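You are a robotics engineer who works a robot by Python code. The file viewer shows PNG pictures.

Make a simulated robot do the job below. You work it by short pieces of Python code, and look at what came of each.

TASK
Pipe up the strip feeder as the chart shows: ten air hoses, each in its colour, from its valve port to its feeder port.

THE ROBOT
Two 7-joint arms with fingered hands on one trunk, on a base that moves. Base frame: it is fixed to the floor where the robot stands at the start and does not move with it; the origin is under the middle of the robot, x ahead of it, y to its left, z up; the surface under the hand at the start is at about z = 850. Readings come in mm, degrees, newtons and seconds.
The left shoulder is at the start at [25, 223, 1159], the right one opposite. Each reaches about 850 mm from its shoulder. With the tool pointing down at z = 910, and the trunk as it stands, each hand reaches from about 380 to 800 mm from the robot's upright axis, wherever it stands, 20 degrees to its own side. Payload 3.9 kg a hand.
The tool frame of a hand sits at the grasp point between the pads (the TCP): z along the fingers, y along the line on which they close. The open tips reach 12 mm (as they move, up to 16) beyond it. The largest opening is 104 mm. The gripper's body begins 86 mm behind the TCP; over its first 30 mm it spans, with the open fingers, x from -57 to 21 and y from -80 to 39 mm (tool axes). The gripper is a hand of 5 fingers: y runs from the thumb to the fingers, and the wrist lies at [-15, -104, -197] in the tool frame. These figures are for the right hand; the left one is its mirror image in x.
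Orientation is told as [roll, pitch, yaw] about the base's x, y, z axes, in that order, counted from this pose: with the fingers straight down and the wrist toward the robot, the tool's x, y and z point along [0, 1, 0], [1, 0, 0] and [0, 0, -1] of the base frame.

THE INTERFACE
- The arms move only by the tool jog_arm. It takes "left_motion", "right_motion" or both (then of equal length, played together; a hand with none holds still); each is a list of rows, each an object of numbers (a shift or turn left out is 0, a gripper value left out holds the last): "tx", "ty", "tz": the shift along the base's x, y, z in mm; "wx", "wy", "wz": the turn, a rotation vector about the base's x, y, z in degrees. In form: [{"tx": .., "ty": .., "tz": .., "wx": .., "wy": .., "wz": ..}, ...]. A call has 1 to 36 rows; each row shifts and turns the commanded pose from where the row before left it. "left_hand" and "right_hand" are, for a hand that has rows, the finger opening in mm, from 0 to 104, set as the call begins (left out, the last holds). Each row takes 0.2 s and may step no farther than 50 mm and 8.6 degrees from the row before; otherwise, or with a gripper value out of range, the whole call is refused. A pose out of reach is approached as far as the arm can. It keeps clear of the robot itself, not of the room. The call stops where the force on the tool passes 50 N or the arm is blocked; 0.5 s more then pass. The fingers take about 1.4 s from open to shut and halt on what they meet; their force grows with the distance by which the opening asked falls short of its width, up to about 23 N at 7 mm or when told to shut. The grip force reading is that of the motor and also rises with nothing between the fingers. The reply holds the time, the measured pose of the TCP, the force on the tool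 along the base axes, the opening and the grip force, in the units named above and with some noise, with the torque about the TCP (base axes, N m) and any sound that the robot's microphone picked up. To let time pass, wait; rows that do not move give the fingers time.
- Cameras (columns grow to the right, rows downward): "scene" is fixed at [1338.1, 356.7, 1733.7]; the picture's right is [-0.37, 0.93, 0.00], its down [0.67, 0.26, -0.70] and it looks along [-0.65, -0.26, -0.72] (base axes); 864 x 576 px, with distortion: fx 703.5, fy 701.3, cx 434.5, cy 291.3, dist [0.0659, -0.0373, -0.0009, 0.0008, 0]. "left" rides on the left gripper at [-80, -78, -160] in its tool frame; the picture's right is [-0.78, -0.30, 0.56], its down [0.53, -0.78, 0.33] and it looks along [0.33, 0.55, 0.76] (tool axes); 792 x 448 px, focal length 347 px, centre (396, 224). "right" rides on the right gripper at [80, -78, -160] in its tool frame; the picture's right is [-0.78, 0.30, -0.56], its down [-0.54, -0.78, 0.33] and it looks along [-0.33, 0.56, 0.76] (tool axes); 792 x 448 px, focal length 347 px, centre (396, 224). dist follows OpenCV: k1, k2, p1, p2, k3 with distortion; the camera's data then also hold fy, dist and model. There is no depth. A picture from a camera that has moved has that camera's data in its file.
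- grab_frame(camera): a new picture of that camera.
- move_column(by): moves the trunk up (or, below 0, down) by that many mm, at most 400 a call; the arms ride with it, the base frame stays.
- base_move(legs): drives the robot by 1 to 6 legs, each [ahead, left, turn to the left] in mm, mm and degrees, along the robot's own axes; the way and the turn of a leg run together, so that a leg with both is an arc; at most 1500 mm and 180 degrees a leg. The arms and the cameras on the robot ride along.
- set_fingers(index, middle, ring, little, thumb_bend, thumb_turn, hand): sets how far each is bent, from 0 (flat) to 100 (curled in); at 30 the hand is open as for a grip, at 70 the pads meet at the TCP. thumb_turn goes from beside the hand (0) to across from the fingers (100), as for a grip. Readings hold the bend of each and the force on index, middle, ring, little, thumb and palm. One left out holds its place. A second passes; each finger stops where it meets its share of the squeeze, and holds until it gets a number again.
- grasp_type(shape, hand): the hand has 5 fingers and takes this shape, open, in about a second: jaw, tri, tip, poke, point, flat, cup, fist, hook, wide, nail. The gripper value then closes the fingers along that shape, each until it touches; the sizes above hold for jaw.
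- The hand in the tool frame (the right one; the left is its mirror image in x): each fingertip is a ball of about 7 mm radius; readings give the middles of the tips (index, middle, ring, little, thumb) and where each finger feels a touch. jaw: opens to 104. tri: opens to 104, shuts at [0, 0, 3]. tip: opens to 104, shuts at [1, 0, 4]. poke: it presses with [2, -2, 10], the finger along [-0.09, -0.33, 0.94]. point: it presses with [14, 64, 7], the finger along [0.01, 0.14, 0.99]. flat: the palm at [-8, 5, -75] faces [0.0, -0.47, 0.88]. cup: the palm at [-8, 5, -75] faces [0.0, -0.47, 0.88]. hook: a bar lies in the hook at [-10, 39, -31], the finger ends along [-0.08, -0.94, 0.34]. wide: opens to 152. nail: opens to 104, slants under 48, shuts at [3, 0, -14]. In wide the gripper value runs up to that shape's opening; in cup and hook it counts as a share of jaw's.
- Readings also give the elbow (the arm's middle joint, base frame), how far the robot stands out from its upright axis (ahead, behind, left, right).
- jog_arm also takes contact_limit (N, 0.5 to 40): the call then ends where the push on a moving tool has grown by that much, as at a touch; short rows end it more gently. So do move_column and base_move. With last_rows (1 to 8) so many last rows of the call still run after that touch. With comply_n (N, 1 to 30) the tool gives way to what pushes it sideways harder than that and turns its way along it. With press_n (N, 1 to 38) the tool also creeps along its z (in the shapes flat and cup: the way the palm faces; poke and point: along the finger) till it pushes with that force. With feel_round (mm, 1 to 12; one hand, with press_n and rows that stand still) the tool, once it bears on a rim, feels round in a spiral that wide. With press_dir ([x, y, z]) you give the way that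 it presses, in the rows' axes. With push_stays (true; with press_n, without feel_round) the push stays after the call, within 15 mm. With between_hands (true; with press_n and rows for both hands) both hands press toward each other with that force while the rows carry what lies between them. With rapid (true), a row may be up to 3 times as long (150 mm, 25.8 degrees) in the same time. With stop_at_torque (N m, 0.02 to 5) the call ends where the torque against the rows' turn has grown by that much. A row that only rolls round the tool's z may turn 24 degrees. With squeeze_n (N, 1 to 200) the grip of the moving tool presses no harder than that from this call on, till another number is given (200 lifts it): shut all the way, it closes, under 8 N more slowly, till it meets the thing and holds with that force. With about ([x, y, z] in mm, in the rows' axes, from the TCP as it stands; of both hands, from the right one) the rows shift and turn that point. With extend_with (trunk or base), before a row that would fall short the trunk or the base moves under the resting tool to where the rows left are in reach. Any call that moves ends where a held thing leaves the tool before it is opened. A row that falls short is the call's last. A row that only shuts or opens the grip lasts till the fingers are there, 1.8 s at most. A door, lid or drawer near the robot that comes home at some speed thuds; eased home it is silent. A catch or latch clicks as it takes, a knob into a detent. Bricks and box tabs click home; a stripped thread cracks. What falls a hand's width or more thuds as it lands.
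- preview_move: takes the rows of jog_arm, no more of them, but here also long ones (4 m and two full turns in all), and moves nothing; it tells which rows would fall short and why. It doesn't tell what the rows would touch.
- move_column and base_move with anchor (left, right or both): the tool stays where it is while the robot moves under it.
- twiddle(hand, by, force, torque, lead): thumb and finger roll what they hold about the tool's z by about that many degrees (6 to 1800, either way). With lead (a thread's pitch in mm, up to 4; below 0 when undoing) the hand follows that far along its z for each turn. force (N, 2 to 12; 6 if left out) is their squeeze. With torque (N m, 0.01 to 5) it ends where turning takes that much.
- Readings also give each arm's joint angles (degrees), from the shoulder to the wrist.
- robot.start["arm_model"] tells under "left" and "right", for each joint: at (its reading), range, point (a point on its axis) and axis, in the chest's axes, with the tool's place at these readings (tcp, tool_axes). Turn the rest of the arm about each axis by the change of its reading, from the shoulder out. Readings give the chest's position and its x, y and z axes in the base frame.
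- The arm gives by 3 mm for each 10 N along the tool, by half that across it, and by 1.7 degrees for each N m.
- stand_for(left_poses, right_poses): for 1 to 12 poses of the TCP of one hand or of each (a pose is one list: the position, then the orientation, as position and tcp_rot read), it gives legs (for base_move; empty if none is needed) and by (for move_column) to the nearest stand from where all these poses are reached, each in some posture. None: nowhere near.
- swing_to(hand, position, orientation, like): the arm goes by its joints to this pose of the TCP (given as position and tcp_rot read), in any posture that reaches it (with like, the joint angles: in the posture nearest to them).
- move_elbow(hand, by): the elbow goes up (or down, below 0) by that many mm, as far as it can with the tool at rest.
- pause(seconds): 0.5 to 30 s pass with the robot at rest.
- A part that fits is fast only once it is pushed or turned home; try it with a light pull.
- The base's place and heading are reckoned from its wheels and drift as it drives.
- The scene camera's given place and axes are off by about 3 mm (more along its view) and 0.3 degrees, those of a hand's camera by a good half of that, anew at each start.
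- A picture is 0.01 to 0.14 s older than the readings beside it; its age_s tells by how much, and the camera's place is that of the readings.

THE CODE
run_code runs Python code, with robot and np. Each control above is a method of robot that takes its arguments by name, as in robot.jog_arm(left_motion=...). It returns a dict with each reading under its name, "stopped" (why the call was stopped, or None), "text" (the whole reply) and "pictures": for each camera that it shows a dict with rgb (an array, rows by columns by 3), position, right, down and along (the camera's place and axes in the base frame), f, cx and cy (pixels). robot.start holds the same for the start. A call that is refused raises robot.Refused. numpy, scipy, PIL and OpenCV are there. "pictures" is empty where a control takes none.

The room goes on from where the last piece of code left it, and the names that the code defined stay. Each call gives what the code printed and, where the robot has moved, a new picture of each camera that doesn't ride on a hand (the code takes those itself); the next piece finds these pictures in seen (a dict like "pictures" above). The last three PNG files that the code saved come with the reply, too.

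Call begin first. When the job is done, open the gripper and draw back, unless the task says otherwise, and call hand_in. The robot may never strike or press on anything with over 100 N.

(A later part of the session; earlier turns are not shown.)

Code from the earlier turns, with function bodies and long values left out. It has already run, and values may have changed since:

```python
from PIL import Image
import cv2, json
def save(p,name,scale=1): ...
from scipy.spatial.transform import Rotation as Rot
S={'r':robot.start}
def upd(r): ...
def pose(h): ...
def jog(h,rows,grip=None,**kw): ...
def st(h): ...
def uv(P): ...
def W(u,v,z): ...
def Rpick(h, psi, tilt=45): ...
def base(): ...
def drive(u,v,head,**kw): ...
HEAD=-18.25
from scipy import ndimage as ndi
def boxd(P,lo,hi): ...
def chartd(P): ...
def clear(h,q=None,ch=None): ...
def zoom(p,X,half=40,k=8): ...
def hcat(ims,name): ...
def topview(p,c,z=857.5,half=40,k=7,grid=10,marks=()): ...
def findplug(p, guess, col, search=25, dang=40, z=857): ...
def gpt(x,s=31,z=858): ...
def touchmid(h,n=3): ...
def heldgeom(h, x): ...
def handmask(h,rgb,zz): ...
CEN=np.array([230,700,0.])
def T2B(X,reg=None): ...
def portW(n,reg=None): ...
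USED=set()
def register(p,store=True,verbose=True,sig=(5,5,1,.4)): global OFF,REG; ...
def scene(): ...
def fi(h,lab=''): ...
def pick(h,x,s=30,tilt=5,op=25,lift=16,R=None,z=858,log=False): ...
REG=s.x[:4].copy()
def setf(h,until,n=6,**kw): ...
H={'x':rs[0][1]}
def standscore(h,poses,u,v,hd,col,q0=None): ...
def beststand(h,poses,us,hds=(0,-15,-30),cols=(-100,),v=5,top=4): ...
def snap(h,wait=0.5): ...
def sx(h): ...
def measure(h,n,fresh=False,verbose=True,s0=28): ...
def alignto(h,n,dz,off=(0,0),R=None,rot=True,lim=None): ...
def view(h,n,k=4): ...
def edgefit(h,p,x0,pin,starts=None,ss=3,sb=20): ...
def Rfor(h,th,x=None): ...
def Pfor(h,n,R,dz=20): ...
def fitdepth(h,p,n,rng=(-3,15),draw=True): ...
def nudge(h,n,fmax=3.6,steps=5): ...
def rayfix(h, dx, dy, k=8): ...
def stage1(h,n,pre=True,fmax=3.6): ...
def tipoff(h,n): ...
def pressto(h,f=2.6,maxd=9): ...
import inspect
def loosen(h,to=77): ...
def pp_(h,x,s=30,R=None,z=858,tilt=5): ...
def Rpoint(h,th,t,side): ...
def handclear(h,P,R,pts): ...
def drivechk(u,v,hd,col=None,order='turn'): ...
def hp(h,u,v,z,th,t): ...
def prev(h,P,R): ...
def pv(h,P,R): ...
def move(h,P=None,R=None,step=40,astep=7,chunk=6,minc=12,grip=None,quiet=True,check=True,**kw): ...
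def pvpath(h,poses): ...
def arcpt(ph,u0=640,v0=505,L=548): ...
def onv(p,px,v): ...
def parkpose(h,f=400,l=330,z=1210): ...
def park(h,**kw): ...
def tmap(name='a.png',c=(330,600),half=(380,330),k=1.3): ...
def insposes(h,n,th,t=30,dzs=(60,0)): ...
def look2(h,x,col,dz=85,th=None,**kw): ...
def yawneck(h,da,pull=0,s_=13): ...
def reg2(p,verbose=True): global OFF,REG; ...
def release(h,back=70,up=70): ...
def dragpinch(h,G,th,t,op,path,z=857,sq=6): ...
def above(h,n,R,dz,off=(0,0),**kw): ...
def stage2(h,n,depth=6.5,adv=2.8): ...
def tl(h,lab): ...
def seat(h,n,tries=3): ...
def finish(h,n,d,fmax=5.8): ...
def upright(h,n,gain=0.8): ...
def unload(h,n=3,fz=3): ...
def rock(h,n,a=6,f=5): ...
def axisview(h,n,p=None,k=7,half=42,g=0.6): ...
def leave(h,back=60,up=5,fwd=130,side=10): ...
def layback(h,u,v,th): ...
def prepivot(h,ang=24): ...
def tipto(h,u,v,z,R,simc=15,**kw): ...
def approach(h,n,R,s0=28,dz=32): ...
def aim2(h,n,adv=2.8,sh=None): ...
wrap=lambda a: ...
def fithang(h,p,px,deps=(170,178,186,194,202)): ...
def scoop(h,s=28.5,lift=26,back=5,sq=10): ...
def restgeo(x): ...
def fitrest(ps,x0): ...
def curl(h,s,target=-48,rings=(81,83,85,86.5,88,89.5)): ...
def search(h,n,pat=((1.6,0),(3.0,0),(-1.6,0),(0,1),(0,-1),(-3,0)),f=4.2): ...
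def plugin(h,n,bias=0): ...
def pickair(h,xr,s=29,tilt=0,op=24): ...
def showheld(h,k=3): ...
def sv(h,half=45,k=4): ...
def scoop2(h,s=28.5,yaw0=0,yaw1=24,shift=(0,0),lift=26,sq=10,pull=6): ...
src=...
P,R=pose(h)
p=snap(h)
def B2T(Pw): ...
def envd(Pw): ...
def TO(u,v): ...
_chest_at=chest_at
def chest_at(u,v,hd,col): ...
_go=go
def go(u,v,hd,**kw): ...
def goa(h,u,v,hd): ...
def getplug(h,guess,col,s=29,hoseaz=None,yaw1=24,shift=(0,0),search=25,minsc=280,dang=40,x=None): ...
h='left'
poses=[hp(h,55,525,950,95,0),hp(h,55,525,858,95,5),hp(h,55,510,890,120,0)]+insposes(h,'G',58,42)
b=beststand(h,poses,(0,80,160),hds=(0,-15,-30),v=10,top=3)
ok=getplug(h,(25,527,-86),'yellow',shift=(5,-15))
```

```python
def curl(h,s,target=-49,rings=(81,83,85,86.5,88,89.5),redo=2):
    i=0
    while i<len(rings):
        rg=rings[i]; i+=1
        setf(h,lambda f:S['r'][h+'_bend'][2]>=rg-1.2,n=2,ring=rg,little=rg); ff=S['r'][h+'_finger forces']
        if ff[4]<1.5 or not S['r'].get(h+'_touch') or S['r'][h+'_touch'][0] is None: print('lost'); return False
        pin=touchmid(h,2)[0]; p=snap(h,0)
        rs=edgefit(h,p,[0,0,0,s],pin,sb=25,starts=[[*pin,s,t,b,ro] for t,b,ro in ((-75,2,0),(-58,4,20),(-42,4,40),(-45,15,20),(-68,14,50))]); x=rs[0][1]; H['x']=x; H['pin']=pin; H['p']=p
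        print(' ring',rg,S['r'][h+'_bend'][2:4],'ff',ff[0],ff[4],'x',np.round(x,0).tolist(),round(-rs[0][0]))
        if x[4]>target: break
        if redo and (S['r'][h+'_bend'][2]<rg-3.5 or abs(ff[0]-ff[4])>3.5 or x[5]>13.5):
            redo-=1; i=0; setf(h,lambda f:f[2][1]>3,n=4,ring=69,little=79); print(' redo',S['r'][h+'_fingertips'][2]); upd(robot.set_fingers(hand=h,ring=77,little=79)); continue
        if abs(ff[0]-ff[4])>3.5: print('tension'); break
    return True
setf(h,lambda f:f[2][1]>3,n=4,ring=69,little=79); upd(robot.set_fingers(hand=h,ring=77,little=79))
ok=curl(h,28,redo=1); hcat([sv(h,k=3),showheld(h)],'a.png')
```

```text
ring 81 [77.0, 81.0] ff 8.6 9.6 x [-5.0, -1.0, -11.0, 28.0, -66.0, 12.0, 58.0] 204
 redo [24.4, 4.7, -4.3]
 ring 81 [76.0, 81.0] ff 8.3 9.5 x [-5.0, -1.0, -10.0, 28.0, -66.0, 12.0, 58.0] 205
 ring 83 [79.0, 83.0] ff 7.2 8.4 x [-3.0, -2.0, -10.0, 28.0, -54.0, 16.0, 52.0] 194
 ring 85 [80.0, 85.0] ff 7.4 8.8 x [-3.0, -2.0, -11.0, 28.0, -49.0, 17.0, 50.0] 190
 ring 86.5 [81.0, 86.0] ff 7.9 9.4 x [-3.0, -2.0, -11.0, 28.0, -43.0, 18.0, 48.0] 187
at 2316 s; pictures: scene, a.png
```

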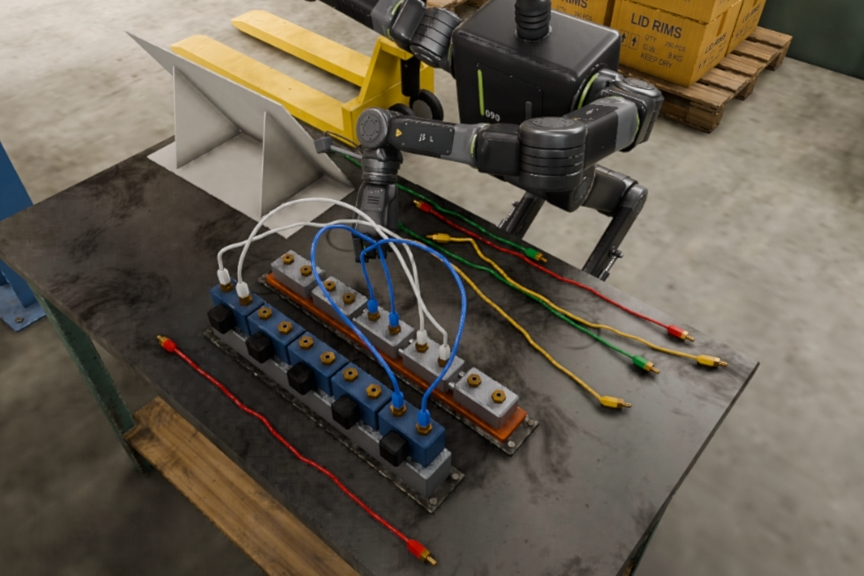

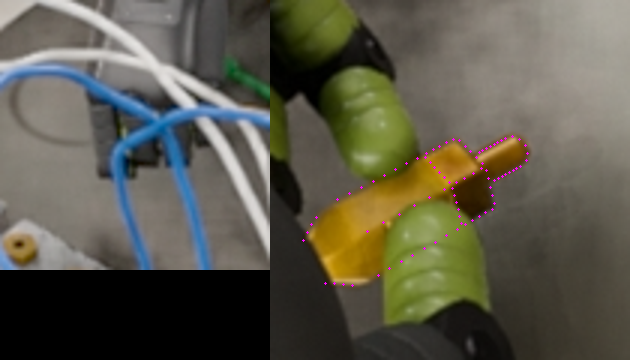

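```python
def tofeeder(h,n,th,s0,auto=True):
    jog(h,[{}]*2,squeeze_n=13); R=Rfor(h,th); pu=uv(portW(n))
    P,Rc=pose(h); tp=uv(P+Rc@heldgeom(h,H['x'])[0])
    Rm=Rot.from_rotvec(Rot.from_matrix(R@Rc.T).as_rotvec()*0.5).as_matrix()@Rc
    tipto(h,(tp[0]+pu[0])/2,min(tp[1],520),965,Rm,step=15,astep=5); tipto(h,pu[0],pu[1]-115,965,R,step=15,astep=4); fi(h)
    above(h,n,R,42,(0,-40),step=12,check=False,contact_limit=5); sc=approach(h,n,R,s0)
    if auto and sc>150: ok=plugin(h,n); print(ok,sorted(USED)); return ok
ok=tofeeder(h,'G',55,28)
```

```text
[76.0, 100.0, 81.0, 86.0, 50.0, 100.0] idx [ -3.2   7.3 -16.6] mid [  9.7  -2.2 -59. ] th [ -6.1 -14.1 -14. ] ff [8.1, 0.0, 0.1, 0.1, 9.0, 0.0] [[-3.4, 2.4, -12.1], None, None, None, [-4.3, -9.5, -8.0]] None
reg [-35.   -3.6  -1.8  -3. ] ['G', 'H', 'J'] med res 0.04
pin [ -3.5  -3.6 -10.1] held [ -3.1  -2.2 -10.7  27.3 -42.6  17.7  46.9] score 179 tip-port [ 0.5  2.5 34.5] lean [0.5 0.1]
 [76.0, 100.0, 81.0, 86.0, 50.0, 100.0] idx [ -3.2   7.3 -16.6] mid [  9.7  -2.2 -59. ] th [ -6.1 -14.1 -14. ] ff [7.9, 0.1, 0.1, 0.1, 8.8, 0.1] [[-2.0, 2.9, -11.4], None, None, None, [-3.4, -9.6, -7.7]] None
reg [-35.2  -4.4  -1.4  -3. ] ['G', 'H', 'J'] med res 0.07
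pin [ -3.5  -3.6 -10.1] held [ -3.2  -2.3 -10.6  27.2 -42.9  18.2  46.4] score 173 tip-port [ 0.1  0.4 14.4] lean [-0.1  0.3]
reg [-34.6  -5.4  -1.5  -3.1] ['G', 'H', 'J'] med res 0.10
pin [ -3.5  -3.6 -10.1] held [ -3.5  -2.3 -10.7  27.2 -40.3  18.5  48.4] score 166 tip-port [0.9 1.3 3.7] lean [1.5 1.7]
reg [-36.1  -4.5  -1.9  -3. ] ['G', 'H', 'J'] med res 0.16
pin [ -3.5  -3.6 -10.1] held [ -3.1  -2.3 -10.8  27.5 -42.8  17.8  51.1] score 163 tip-port [-0.7 -1.1  4.2] lean [-1.3 -2. ]
reg [-35.4  -5.7  -2.3  -3.1] ['G', 'H', 'J'] med res 0.12
pin [ -3.5  -3.6 -10.1] held [ -3.2  -2.3 -10.7  27.2 -42.   18.6  48.2] score 164 tip-port [-0.1  0.4  4.1] lean [-0.1  0.9]
STOPPED: stopped in row 8 (left hand): the force on the tool changed by as much as was asked; the commanded pose now lies on the row's line, as far along as the tool got
G depth 2.9 lean 1.0 score 134
  nudge [-0.6  1.1  3.1] 7.8 10.1
  nudge [-0.3  0.4  5.3] 8.1 9.5
G depth 4.6 lean 0.7 score 127
  nudge [-0.   0.2  3.6] 8.1 8.9
  nudge [-0.9  0.3  4.6] 7.8 9.9
  nudge [-0.3 -0.2  5.8] 8.0 9.3
G depth 7.3 lean 1.3 score 127
loosened [76.0, 100.0, 78.0, 82.0, 50.0, 100.0] [25.1, -8.2, -13.2] [7.9, 0.0, 0.0, 0.1, 9.4, 0.1]
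G depth 7.7 lean -1.4 score 223
pinch error [ 0.3  0.8 -0.2]
closed 23.1 [12.6, 0.1, 0.0, 0.0, 15.9, 0.0]
['heard: snap']
push 6/3 9/2 12/2 12/1 dz -9.0 True
G depth 14.3 lean 0.2 score 220
True ['1', '10', '2', '9', 'C', 'D', 'E', 'F', 'G']
at 2369 s; pictures: scene, b.png, a.png
```

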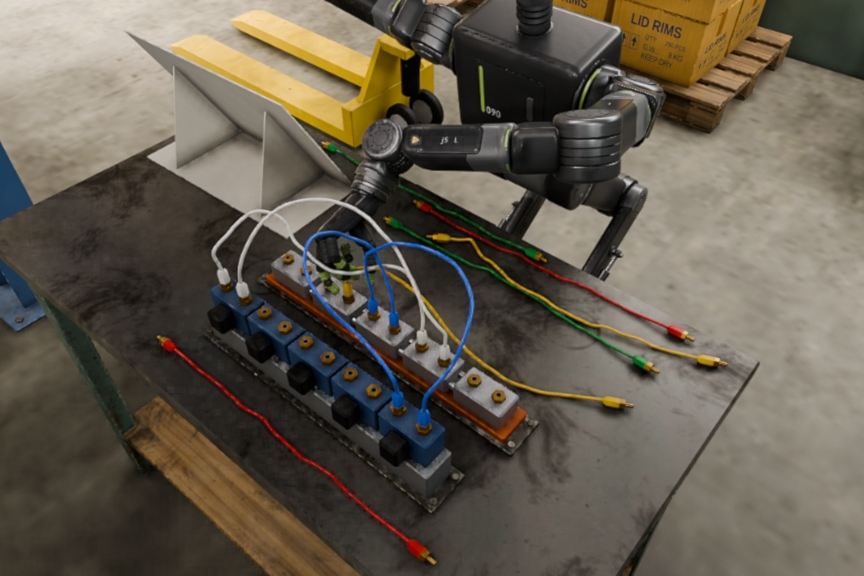

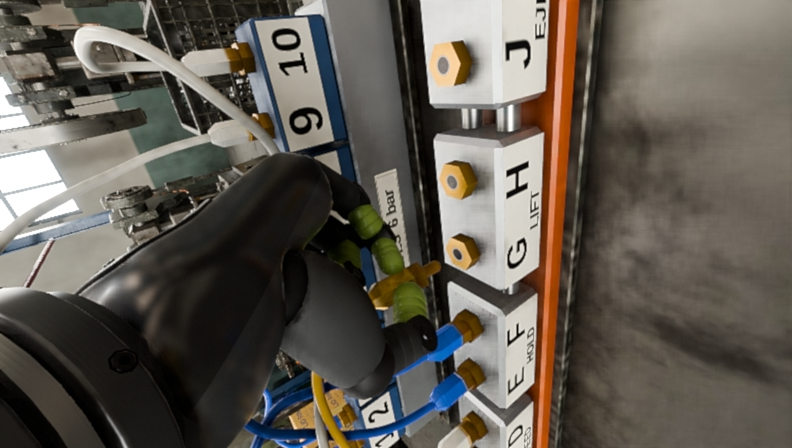

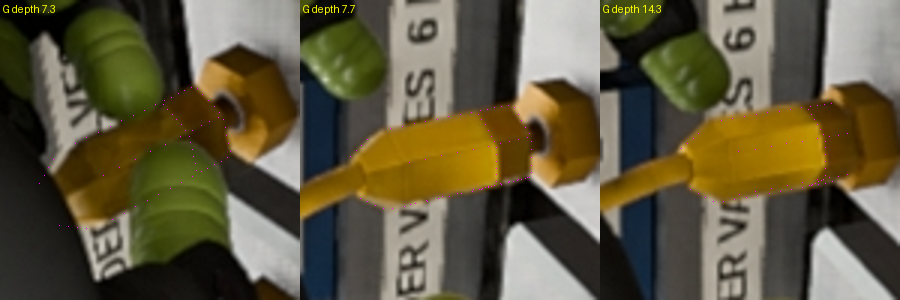

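```python
leave(h,back=55,fwd=120,side=0); print(clear(h)); P,R=pose(h); move(h,P+W(50,-20,80),Rpick(h,60,15)); save(snap(h),'b.png'); park(h); q=tmap(c=(280,560),half=(420,280),k=1.3)
x,sc,im=findplug(q,(560,495,115),'yellow',search=40); print(x,sc)
```

```text
(139, 'palm', 'chart')
[567.3 512.9 111.2] 739.8866800686748
at 2390 s; pictures: scene, b.png, a.png
```

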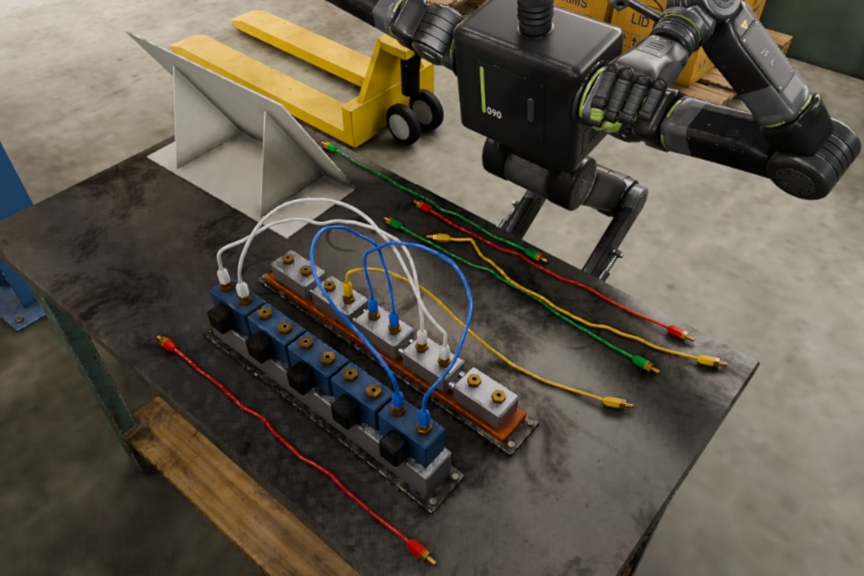

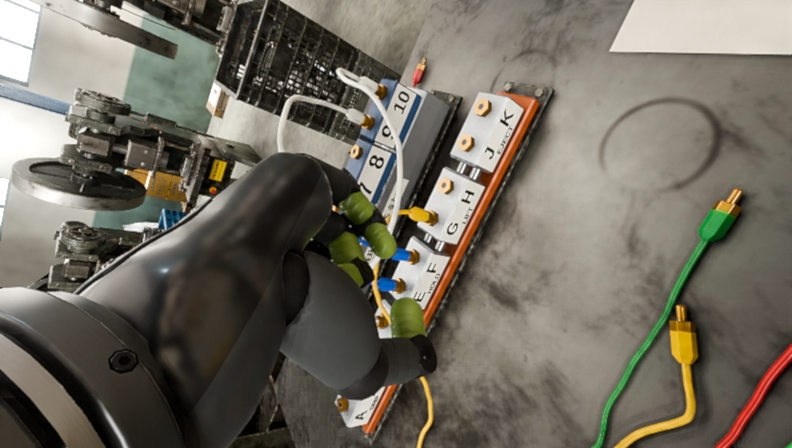

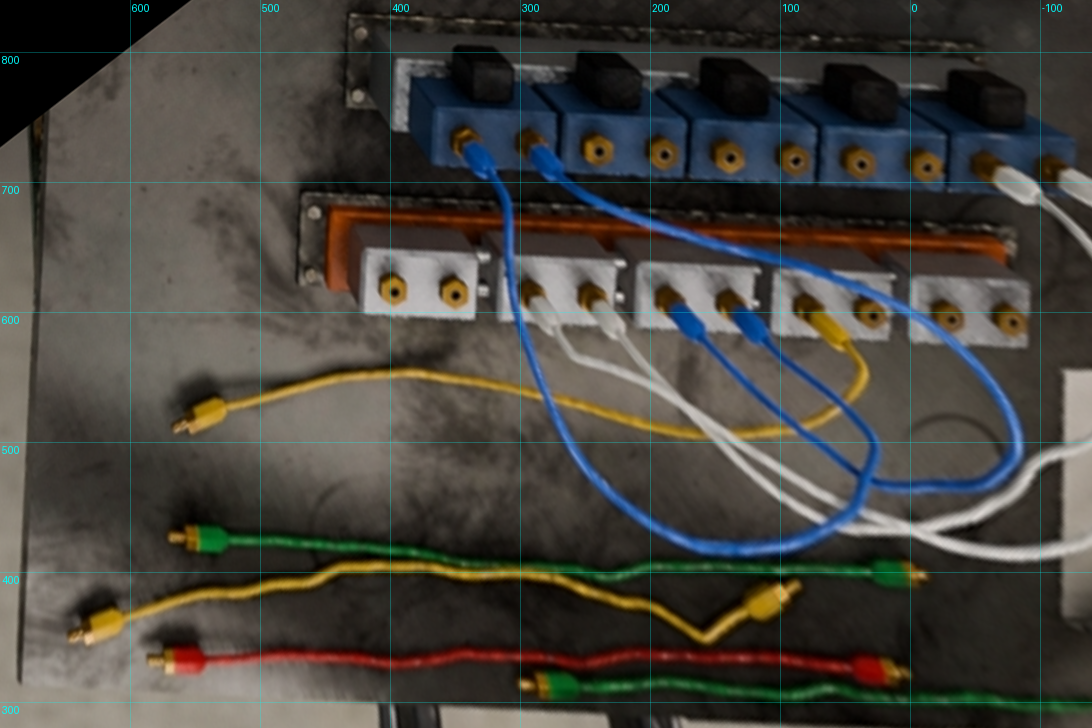

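```python
h='right'
poses=[hp(h,540,523,950,-69,0),hp(h,540,523,858,-69,5),hp(h,540,523,890,-100,0)]+insposes(h,'6',-70,42,(170,60,0))
b=beststand(h,poses,(300,380,460),hds=(15,30,45),v=15,top=3)
go(b[1],15,b[2])
def lookrest(h,guess,col,dz=90,search=25,dang=40):
    if S['r'][h+'_shape']!='nail': upd(robot.grasp_type(shape='nail',hand=h))
    jog(h,[{}]*2,grip=25,squeeze_n=200)
    x,sc,im=look2(h,guess,col,dz=dz,search=search,dang=dang); pa=S['lastp']; xr,ims=fitrest([pa],x); print('flat',x,round(sc),'rest',xr)
    G=gpt(x,40); hcat([im]+ims+[topview(pa,uv(G)[:2],854,60,2.2,grid=20)],'a.png'); return x,xr
move(h,*hp(h,520,490,1080,-72,0))
x,xr=lookrest(h,(567,513,111),'yellow')
```

```text
(np.float64(-4.3), 300, 30, -100, array([ 126.,   51., -113.,   84., -127.,   80., -154.]))
(np.float64(-25.7), 300, 45, -100, array([ 122.,   78., -100.,   97., -137.,   91., -161.]))
(np.float64(-41.1), 380, 30, -100, array([ 126.,   63., -110.,   88., -130.,   78., -161.]))
drive clearance (67, 'right', 'elbow', 'chart') (67, 'right', 'elbow', 'chart')
base u,v [303.4  14.7] head 9.3
[(202, [567.0, 513.0, 109.0, 12.0, 15.0]), (201, [567.0, 512.0, 109.0, 12.0, 15.0]), (201, [567.0, 512.0, 110.0, 13.0, 15.0])]
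flat [567.2 511.3 110.6] 772 rest [566.9 512.5 109.1  12.4  15. ]
at 2399 s; pictures: scene, a.png
```

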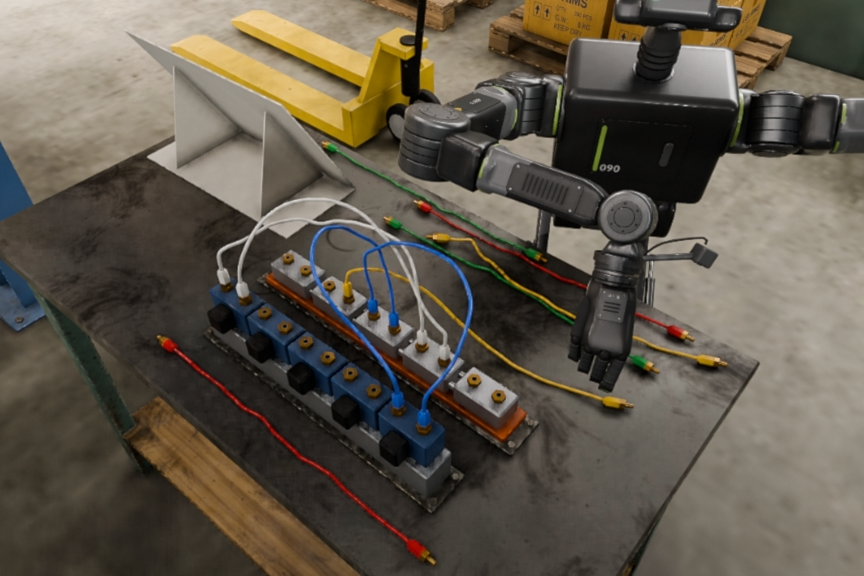

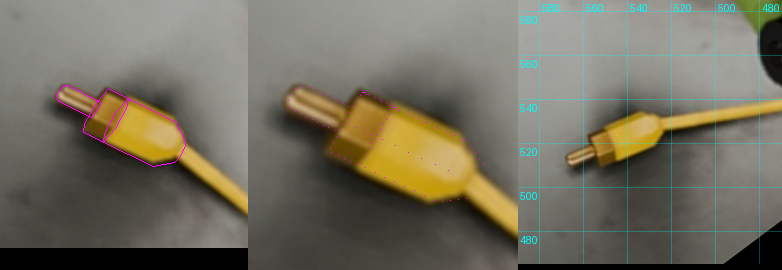

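```python
def grabx(h,x,s=29,tilt=5,hoseaz=None,yaw1=24,shift=(0,0)):
    if not pick(h,x,s=s,tilt=tilt,lift=10): save(snap(h),'b.png'); return False
    ok=scoop2(h,s,yaw0=0 if hoseaz is None else wrap(hoseaz-(x[2]+180)),yaw1=yaw1,shift=shift)
    hcat([sv(h,k=3),showheld(h)],'a.png'); return ok and S['r'][h+'_finger forces'][4]>3 and H['x'][4]>-58
ok=grabx(h,xr[:3],tilt=0,hoseaz=-78); print(ok)
```

```text
idx [  3.8  10.3 -12.6] mid [ -8.5  -3.3 -58. ] thumb [  1.9 -13.8 -14.7] touch [[2.4, 5.3, -12.0], None, None, None, [2.5, -8.0, -12.8]] ff [20.4, 0.0, 0.0, 0.0, 21.1, 0.0] w 6.7 F [-0.2, 0.4, -0.4] pos [538.1 522.5 850.4]
 ring 81 [78.0, 81.0] ff 8.0 9.5 x [5.0, -5.0, -9.0, 28.0, -57.0, 2.0, 2.0] 184
 ring 83 [80.0, 82.0] ff 8.8 10.8 x [4.0, -5.0, -10.0, 30.0, -52.0, 3.0, 49.0] 180
 ring 85 [82.0, 85.0] ff 8.4 9.6 x [4.0, -6.0, -11.0, 29.0, -41.0, 6.0, 33.0] 192
True
at 2429 s; pictures: scene, a.png
```

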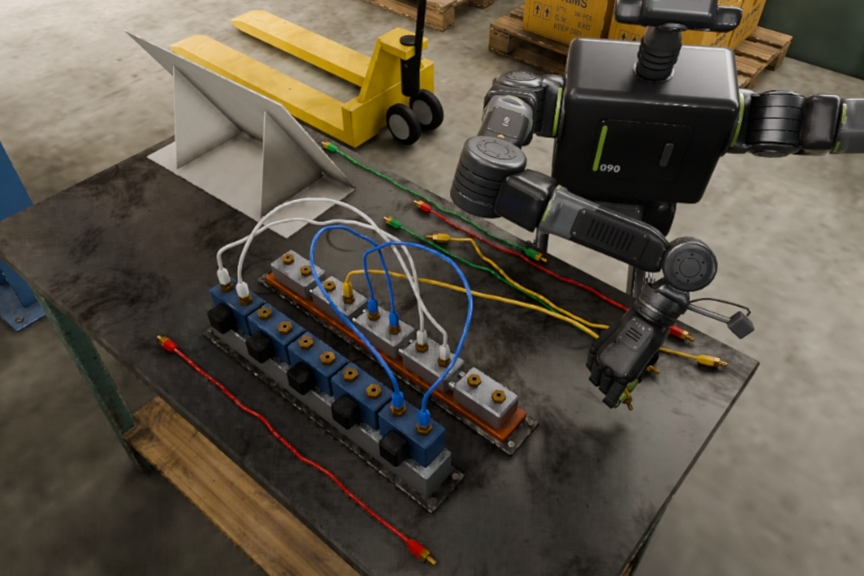

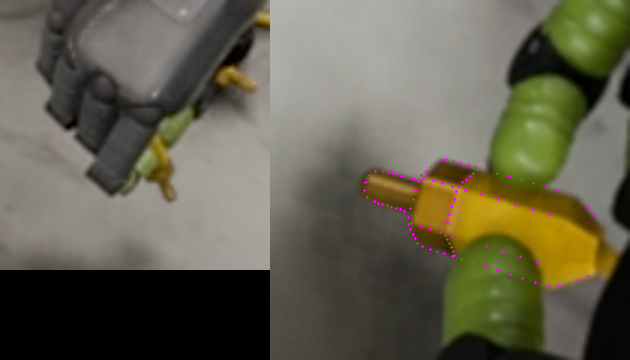

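```python
jog(h,[{}]*2,squeeze_n=13); R=Rfor(h,-75); pu=uv(portW('6'))
tipto(h,440,510,1000,Rpick(h,-85,20),step=15,astep=5); tipto(h,290,530,1150,Rpick(h,-75,30),step=15,astep=5); reg2(snap(h)); pu=uv(portW('6'))
tipto(h,pu[0]+10,650,1185,R,step=15,astep=4); fi(h); print(clear(h))
tipto(h,pu[0],pu[1]+10,1150,R,step=12); tipto(h,pu[0],pu[1]+8,1040,R,step=10); fi(h); print(clear(h)); p=snap(h); reg2(p); save(p,'b.png')
```

```text
reg [-39.1  -7.7  -0.1  -3.7] ['A', 'B'] med res 0.06
 [76.0, 100.0, 84.0, 85.0, 50.0, 100.0] idx [  4.9   7.2 -14. ] mid [ -8.5  -3.3 -58. ] th [  1.8 -15.9 -12.1] ff [8.8, 0.1, 0.0, 0.1, 8.7, 0.1] [[3.4, 3.2, -10.0], None, None, None, [1.9, -10.7, -12.2]] None
(153, 'elbow', 'chart')
Traceback (most recent call last):
  File "code222", line 4, in <module>
    tipto(h,pu[0],pu[1]+10,1150,R,step=12); tipto(h,pu[0],pu[1]+8,1040,R,step=10); fi(h); print(clear(h)); p=snap(h); reg2(p); save(p,'b.png')
    ~~~~~^^^^^^^^^^^^^^^^^^^^^^^^^^^^^^^^^
  File "code183", line 4, in tipto
    return move(h,P,R,**kw)
  File "code113", line 9, in move
    if not ok: raise RuntimeError('preview: '+t)
               ^^^^^^^^^^^^^^^^^^^^^^^^^^^^^^^^^
RuntimeError: preview: right hand would fall short: row 2, 3 (row 2: joint 7 at its end (1 is at the shoulder); short by 5.0 mm and 0.0 degrees; another posture of the arm reaches the last pose; with extend_with the robot looks for a place from which the rows are in reach)
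at 2444 s; pictures: scene
```

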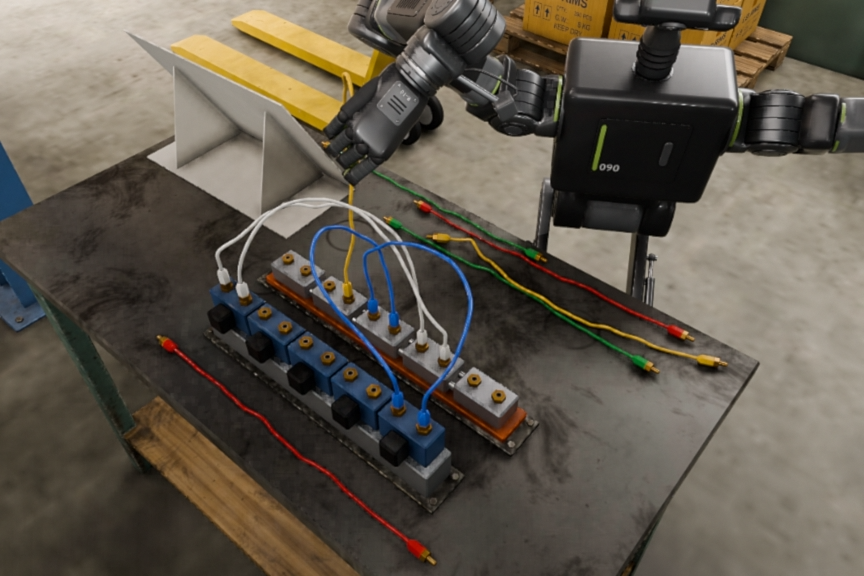

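```python
def restand(h,poses,us,hds,v=15,top=4):
    out=[]; q0=S['r'][h+'_joint angles']
    for u in us:
        for hd in hds:
            s,qs=standscore(h,poses,u,v,hd,-100,q0); ch=chest_at(u,v,hd,-100); out.append((round(s,1),u,hd,qs[-1].tolist(),clear(h,qs[-1],ch)))
    out.sort(key=lambda o:-o[0])
    for o in out[:top]: print(o)
    return out[0]
for th in (-75,-88):
    R=Rfor(h,th); b=restand(h,[(Pfor(h,'6',R,dz),R) for dz in (170,70,0)],(120,180,240,300),(20,30,40),top=3)
```

```text
(np.float64(-10.3), 180, 40, [126.0, 44.0, -116.0, 71.0, -119.0, 89.0, -152.0], (68, 'elbow', 'chart'))
(np.float64(-13.1), 240, 40, [128.0, 54.0, -114.0, 79.0, -123.0, 90.0, -155.0], (69, 'elbow', 'chart'))
(np.float64(-32.5), 300, 40, [129.0, 64.0, -111.0, 84.0, -127.0, 91.0, -160.0], (74, 'palm', 'valves'))
(np.float64(3.1), 240, 40, [127.0, 48.0, -117.0, 70.0, -120.0, 96.0, -147.0], (69, 'palm', 'valves'))
(np.float64(1.8), 300, 40, [129.0, 58.0, -115.0, 77.0, -124.0, 96.0, -151.0], (70, 'palm', 'valves'))
(np.float64(-0.2), 180, 40, [125.0, 38.0, -117.0, 61.0, -116.0, 95.0, -146.0], (78, 'palm', 'valves'))
at 2444 s; pictures: none, as the robot has not moved
```

```python
R=Rfor(h,-85); pu=uv(portW('6')); tipto(h,pu[0]+10,650,1185,R,check=False)
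goa(h,240,15,40); fi(h); st(h)
tipto(h,pu[0],pu[1]+10,1145,R,step=12); tipto(h,pu[0],pu[1]+8,1040,R,step=10); fi(h); print(clear(h)); p=snap(h); reg2(p); save(p,'b.png'); st(h)
```

```text
base u,v [239.9  11.8] head 17.5
 [76.0, 100.0, 84.0, 85.0, 50.0, 100.0] idx [  4.9   7.2 -14. ] mid [ -8.5  -3.3 -58. ] th [  1.8 -15.9 -12.1] ff [8.8, 0.0, 0.1, 0.0, 8.6, 0.1] [[4.1, 3.0, -9.6], None, None, None, [2.4, -11.0, -12.0]] None
right t 2448.5 pos [672.0, -54.0, 1208.3] rot [-41.4, 6.2, -13.2] F [0.1, -0.3, 0.2] T [-0.02, 0.0, 0.0] w 8.5 gf 8.7 ff [8.8, 0.0, 0.1, 0.0, 8.6, 0.1] q [157.5, 39.7, -122.8, 75.0, -103.8, 113.5, -156.6]
 [76.0, 100.0, 84.0, 85.0, 50.0, 100.0] idx [  4.9   7.2 -14. ] mid [ -8.5  -3.3 -58. ] th [  1.8 -15.9 -12.1] ff [8.5, 0.0, 0.0, 0.2, 8.1, 0.0] [[4.3, 3.1, -10.0], None, None, None, [1.7, -10.8, -12.1]] None
(126, 'elbow', 'chart')
reg [-42.4  -7.   -3.   -3.8] ['3', '4', '5', '6', '7', '8'] med res 0.08
right t 2455.5 pos [794.0, -100.6, 1062.1] rot [-41.4, 6.4, -13.2] F [-0.7, -0.5, -0.6] T [-0.02, 0.04, 0.01] w 8.4 gf 8.0 ff [8.6, 0.0, 0.0, 0.0, 8.2, 0.0] q [137.4, 42.1, -125.8, 63.2, -110.9, 92.8, -155.4]
at 2456 s; pictures: scene, b.png
```

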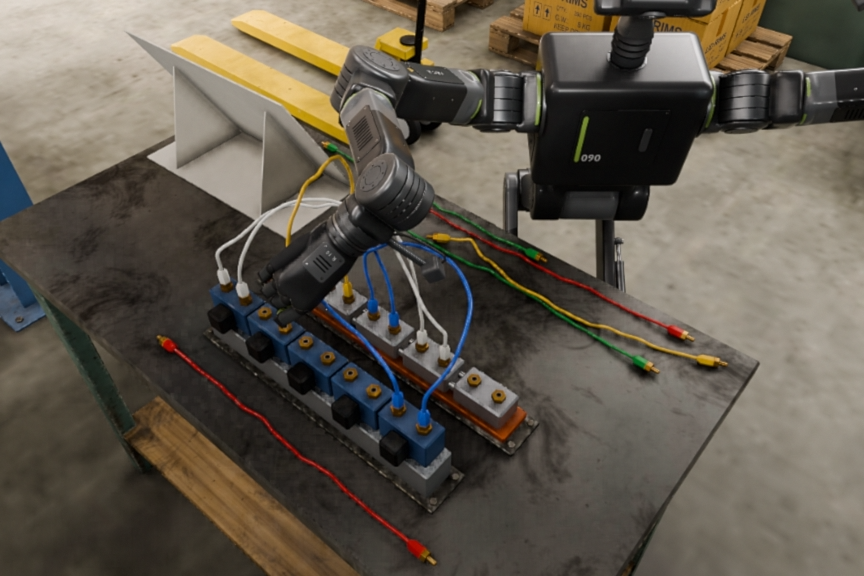

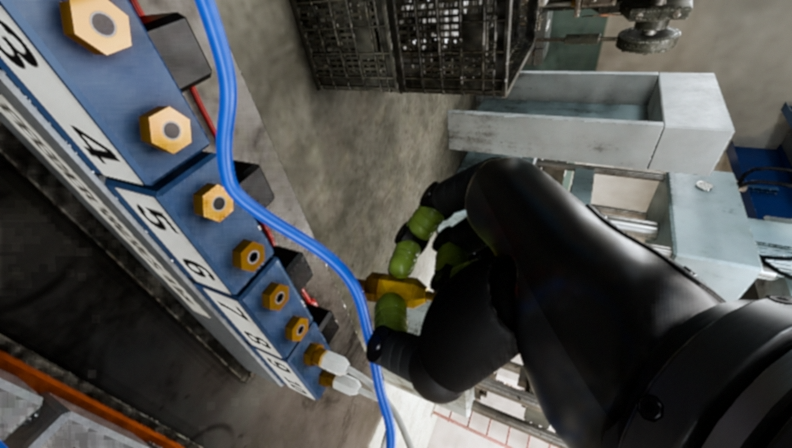

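```python
above(h,'6',R,28,step=8,check=False,contact_limit=3); p=snap(h); reg2(p); save(p,'b.png'); fi(h)
```

```text
reg [-41.6  -5.3  -2.7  -3.8] ['4', '6', '7', '8'] med res 0.08
 [76.0, 100.0, 84.0, 85.0, 50.0, 100.0] idx [  4.9   7.2 -14. ] mid [ -8.5  -3.3 -58. ] th [  1.8 -15.9 -12.1] ff [8.5, 0.0, 0.1, 0.1, 8.1, 0.0] [[4.5, 3.1, -10.3], None, None, None, [2.5, -11.5, -11.5]] None
at 2458 s; pictures: scene, b.png
```

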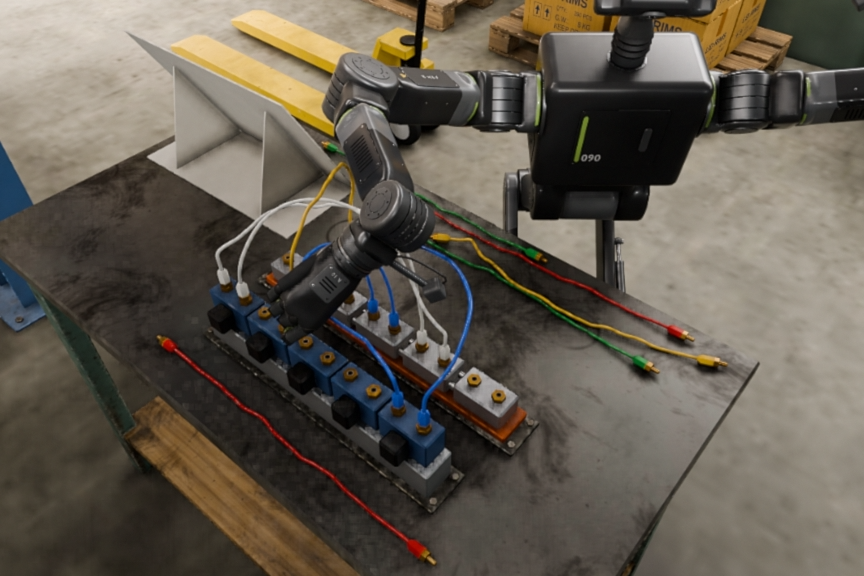

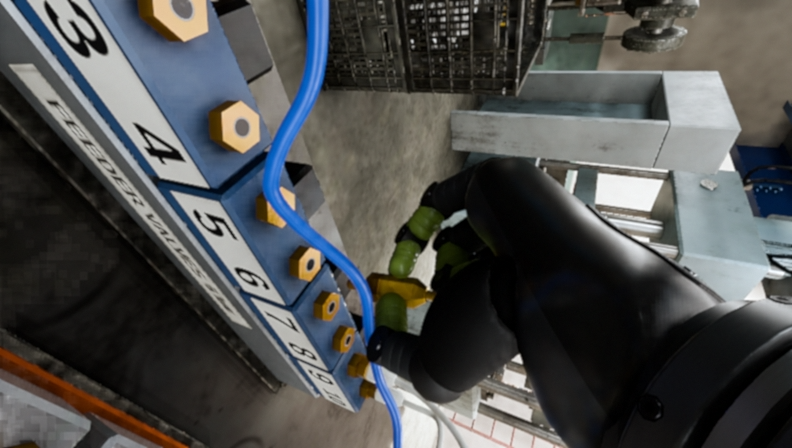

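```python
pu=uv(portW('6'))
tipto(h,pu[0]+5,pu[1]+25,1090,R,step=12,check=False); tipto(h,pu[0]+5,pu[1]+25,1050,R,step=12,check=False)
tipto(h,pu[0]+50,pu[1]-130,1050,R,step=10); q1=scene()
tipto(h,pu[0]+10,pu[1]-10,1075,R,step=12); p1=snap(h)
above(h,'6',R,28,step=8,check=False,contact_limit=3); p=snap(h); reg2(p); fi(h)
hcat([Image.fromarray(p1['rgb'][:,150:550]),Image.fromarray(p['rgb'][:,150:550]),zoom(q1,(370,300),150,1)[0]],'b.png')
```

```text
reg [-41.4  -7.3  -1.9  -3.7] ['4', '6', '7', '8'] med res 0.05
 [76.0, 100.0, 84.0, 85.0, 50.0, 100.0] idx [  4.9   7.2 -14. ] mid [ -8.5  -3.3 -58. ] th [  1.8 -15.9 -12.1] ff [8.8, 0.1, 0.0, 0.0, 8.3, 0.1] [[4.4, 2.7, -8.6], None, None, None, [2.2, -10.5, -11.2]] None
at 2476 s; pictures: scene, b.png
```

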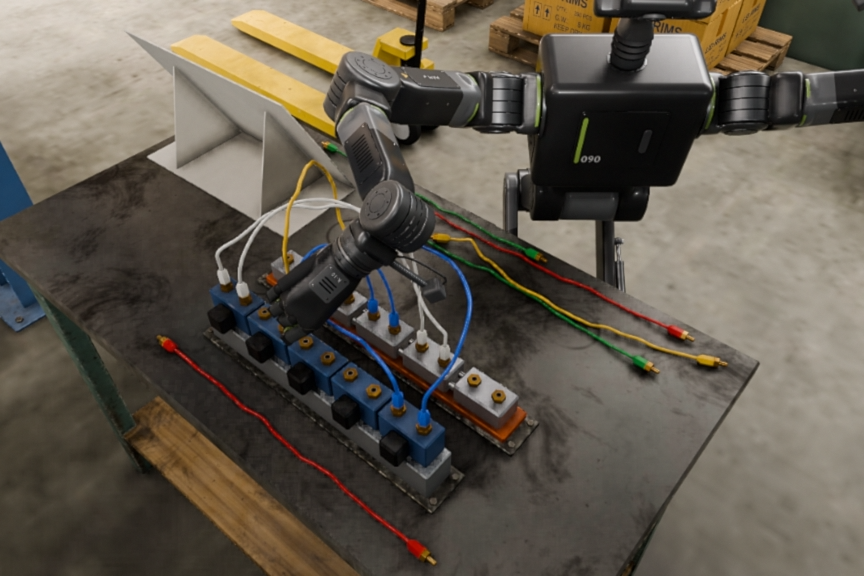

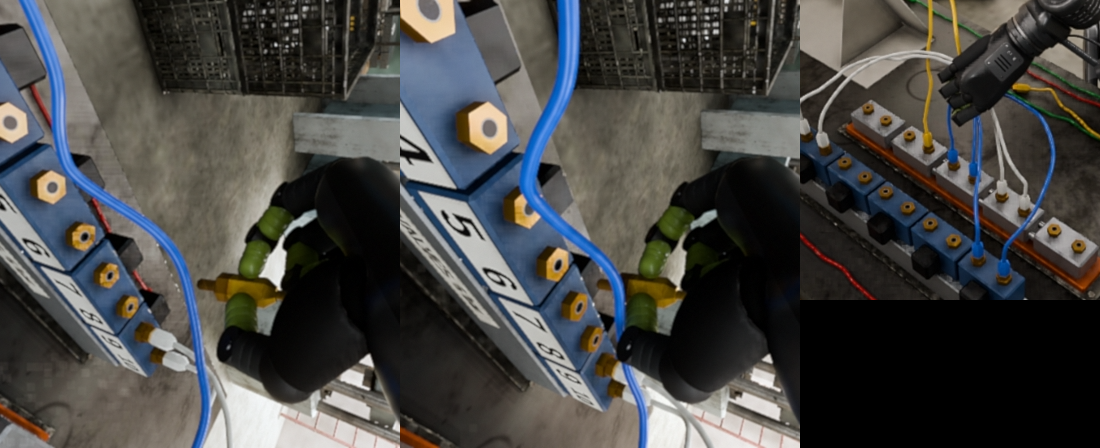

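```python
tipto(h,pu[0],pu[1]+5,1090,R,step=12,check=False); tipto(h,pu[0],pu[1]+58,1075,R,step=12); tipto(h,pu[0],pu[1]+58,992,R,step=10,contact_limit=4); p1=snap(h)
tipto(h,pu[0],pu[1],992,R,step=6,check=False,contact_limit=3); p=snap(h); reg2(p); fi(h)
hcat([Image.fromarray(p1['rgb'][:,150:550]),Image.fromarray(p['rgb'][:,150:550])],'b.png')
```

```text
reg [-42.   -7.4  -2.3  -3.8] ['4', '5', '6', '7', '8'] med res 0.06
 [76.0, 100.0, 84.0, 85.0, 50.0, 100.0] idx [  4.9   7.2 -14. ] mid [ -8.5  -3.3 -58. ] th [  1.8 -15.9 -12.1] ff [8.7, 0.0, 0.0, 0.0, 8.2, 0.0] [[3.2, 2.6, -9.1], None, None, None, [2.4, -11.6, -10.5]] None
at 2489 s; pictures: scene, b.png
```

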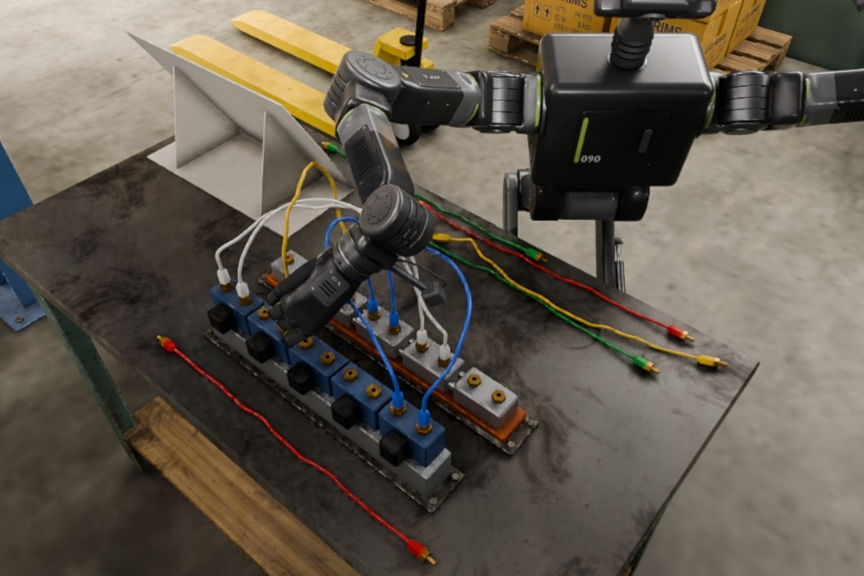

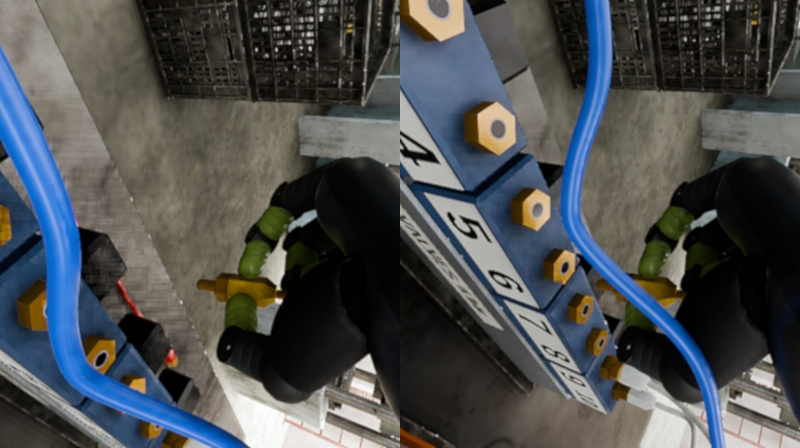

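```python
H['p']=p; alignto(h,'6',7,lim=3); p=snap(h); register(p); save(p,'b.png')
```

```text
reg [-42.4  -7.2  -2.3  -3.7] ['4', '7'] med res 0.05
at 2491 s; pictures: scene, b.png
```

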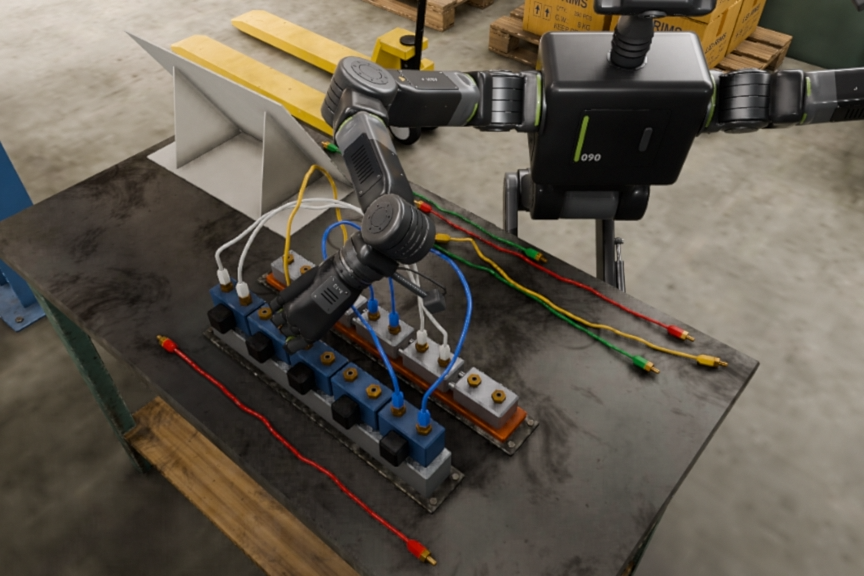

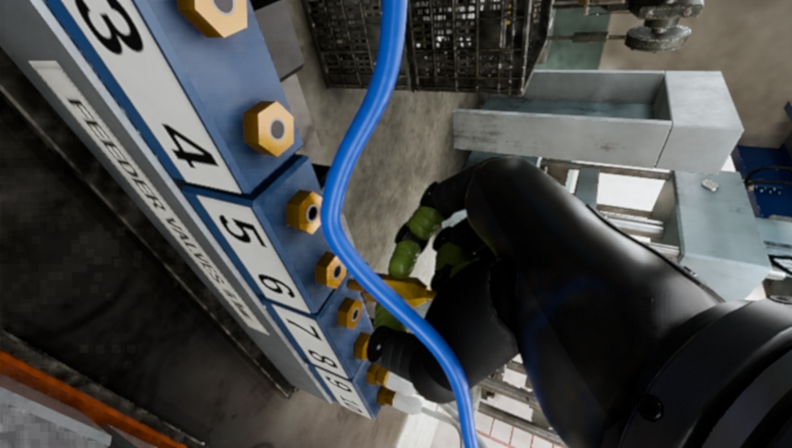

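```python
_handmask=handmask
MASKB=[True]
def handmask(h,rgb,zz):
    m=_handmask(h,rgb,zz)
    if MASKB[0]:
        hsv=cv2.cvtColor(cv2.GaussianBlur(rgb,(0,0),1.0).astype(np.float32)/255,cv2.COLOR_RGB2HSV)
        b=(hsv[...,0]>205)&(hsv[...,0]<235)&(((hsv[...,1]>0.72)&(hsv[...,2]>0.33))|((hsv[...,1]>0.45)&(hsv[...,2]>0.68)))
        m=m|ndi.binary_dilation(ndi.binary_closing(ndi.binary_opening(b,iterations=2),iterations=4),iterations=3)
    return m
print(H['x'],H['pin'])
e,au,sc=measure(h,'6',True,s0=29); i=view(h,'6')[0]
rgb=H['p']['rgb'][220:330,321:431]; m=handmask(h,np.array(Image.fromarray(rgb).resize((220,220))),(321,220,2))
hcat([i,Image.fromarray((m*255).astype(np.uint8)).resize((440,440)).convert('RGB')],'a.png')
```

```text
[  3.8  -5.7 -10.5  28.9 -41.4   6.1  32.9] [  4.3  -4.7 -11. ]
reg [-42.4  -7.1  -2.3  -3.7] ['4', '7'] med res 0.05
pin [ 2.1 -3.9 -9.9] held [  1.9  -4.8  -9.7  31.  -35.5  -0.4  37.9] score 141 tip-port [-6.  -2.2  5.9] lean [-6.6 -6. ]
at 2492 s; pictures: scene, a.png
```

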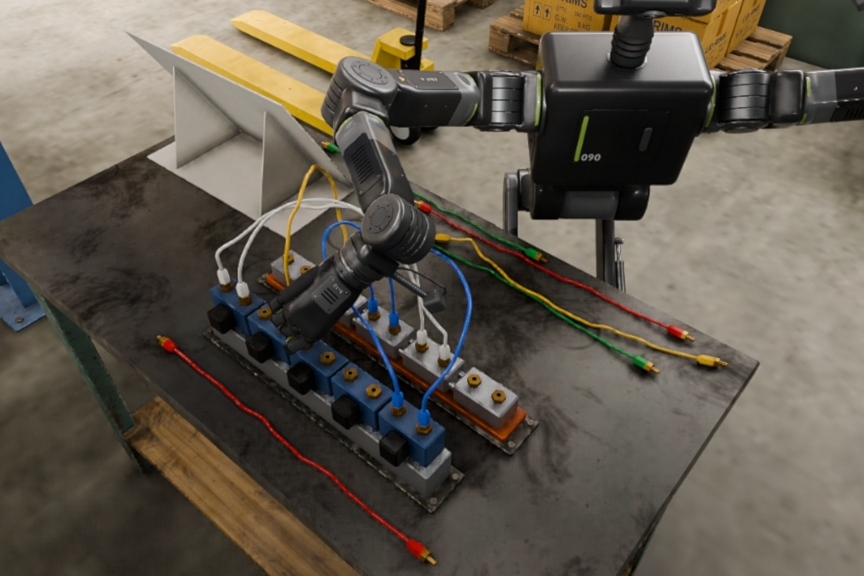

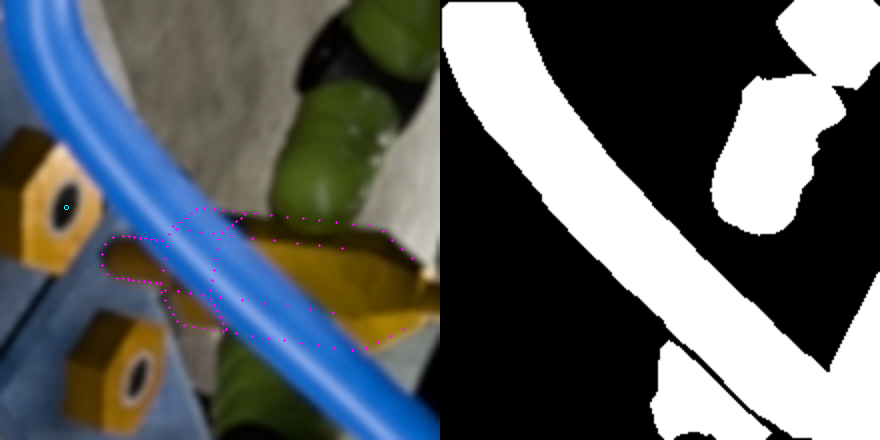

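```python
import inspect
import time
h='right'
measure(h,'6')
alignto(h,'6',8,lim=3); measure(h,'6'); fi(h)
hcat(view(h,'6'),'a.png'); save(H['p'],'b.png')
```

```text
reg [-42.4  -7.1  -2.4  -3.7] ['4', '7'] med res 0.05
pin [ 2.1 -3.9 -9.9] held [  1.8  -4.7  -9.7  31.2 -35.2  -0.3  38.3] score 141 tip-port [-6.3 -2.1  5.9] lean [-6.8 -5.8]
reg [-42.1  -6.6  -1.4  -3.7] ['3', '4', '6', '7'] med res 0.10
pin [ 2.1 -3.9 -9.9] held [  1.8  -4.9  -9.6  31.5 -33.8   2.   40.1] score 132 tip-port [-0.6  1.4  7.6] lean [-0.9  2.6]
 [76.0, 100.0, 84.0, 85.0, 50.0, 100.0] idx [  4.9   7.2 -14. ] mid [ -8.5  -3.3 -58. ] th [  1.8 -15.9 -12.1] ff [8.7, 0.1, 0.0, 0.0, 8.1, 0.1] [[3.8, 2.9, -9.1], None, None, None, [1.5, -11.2, -9.8]] None
at 2494 s; pictures: scene, a.png, b.png
```

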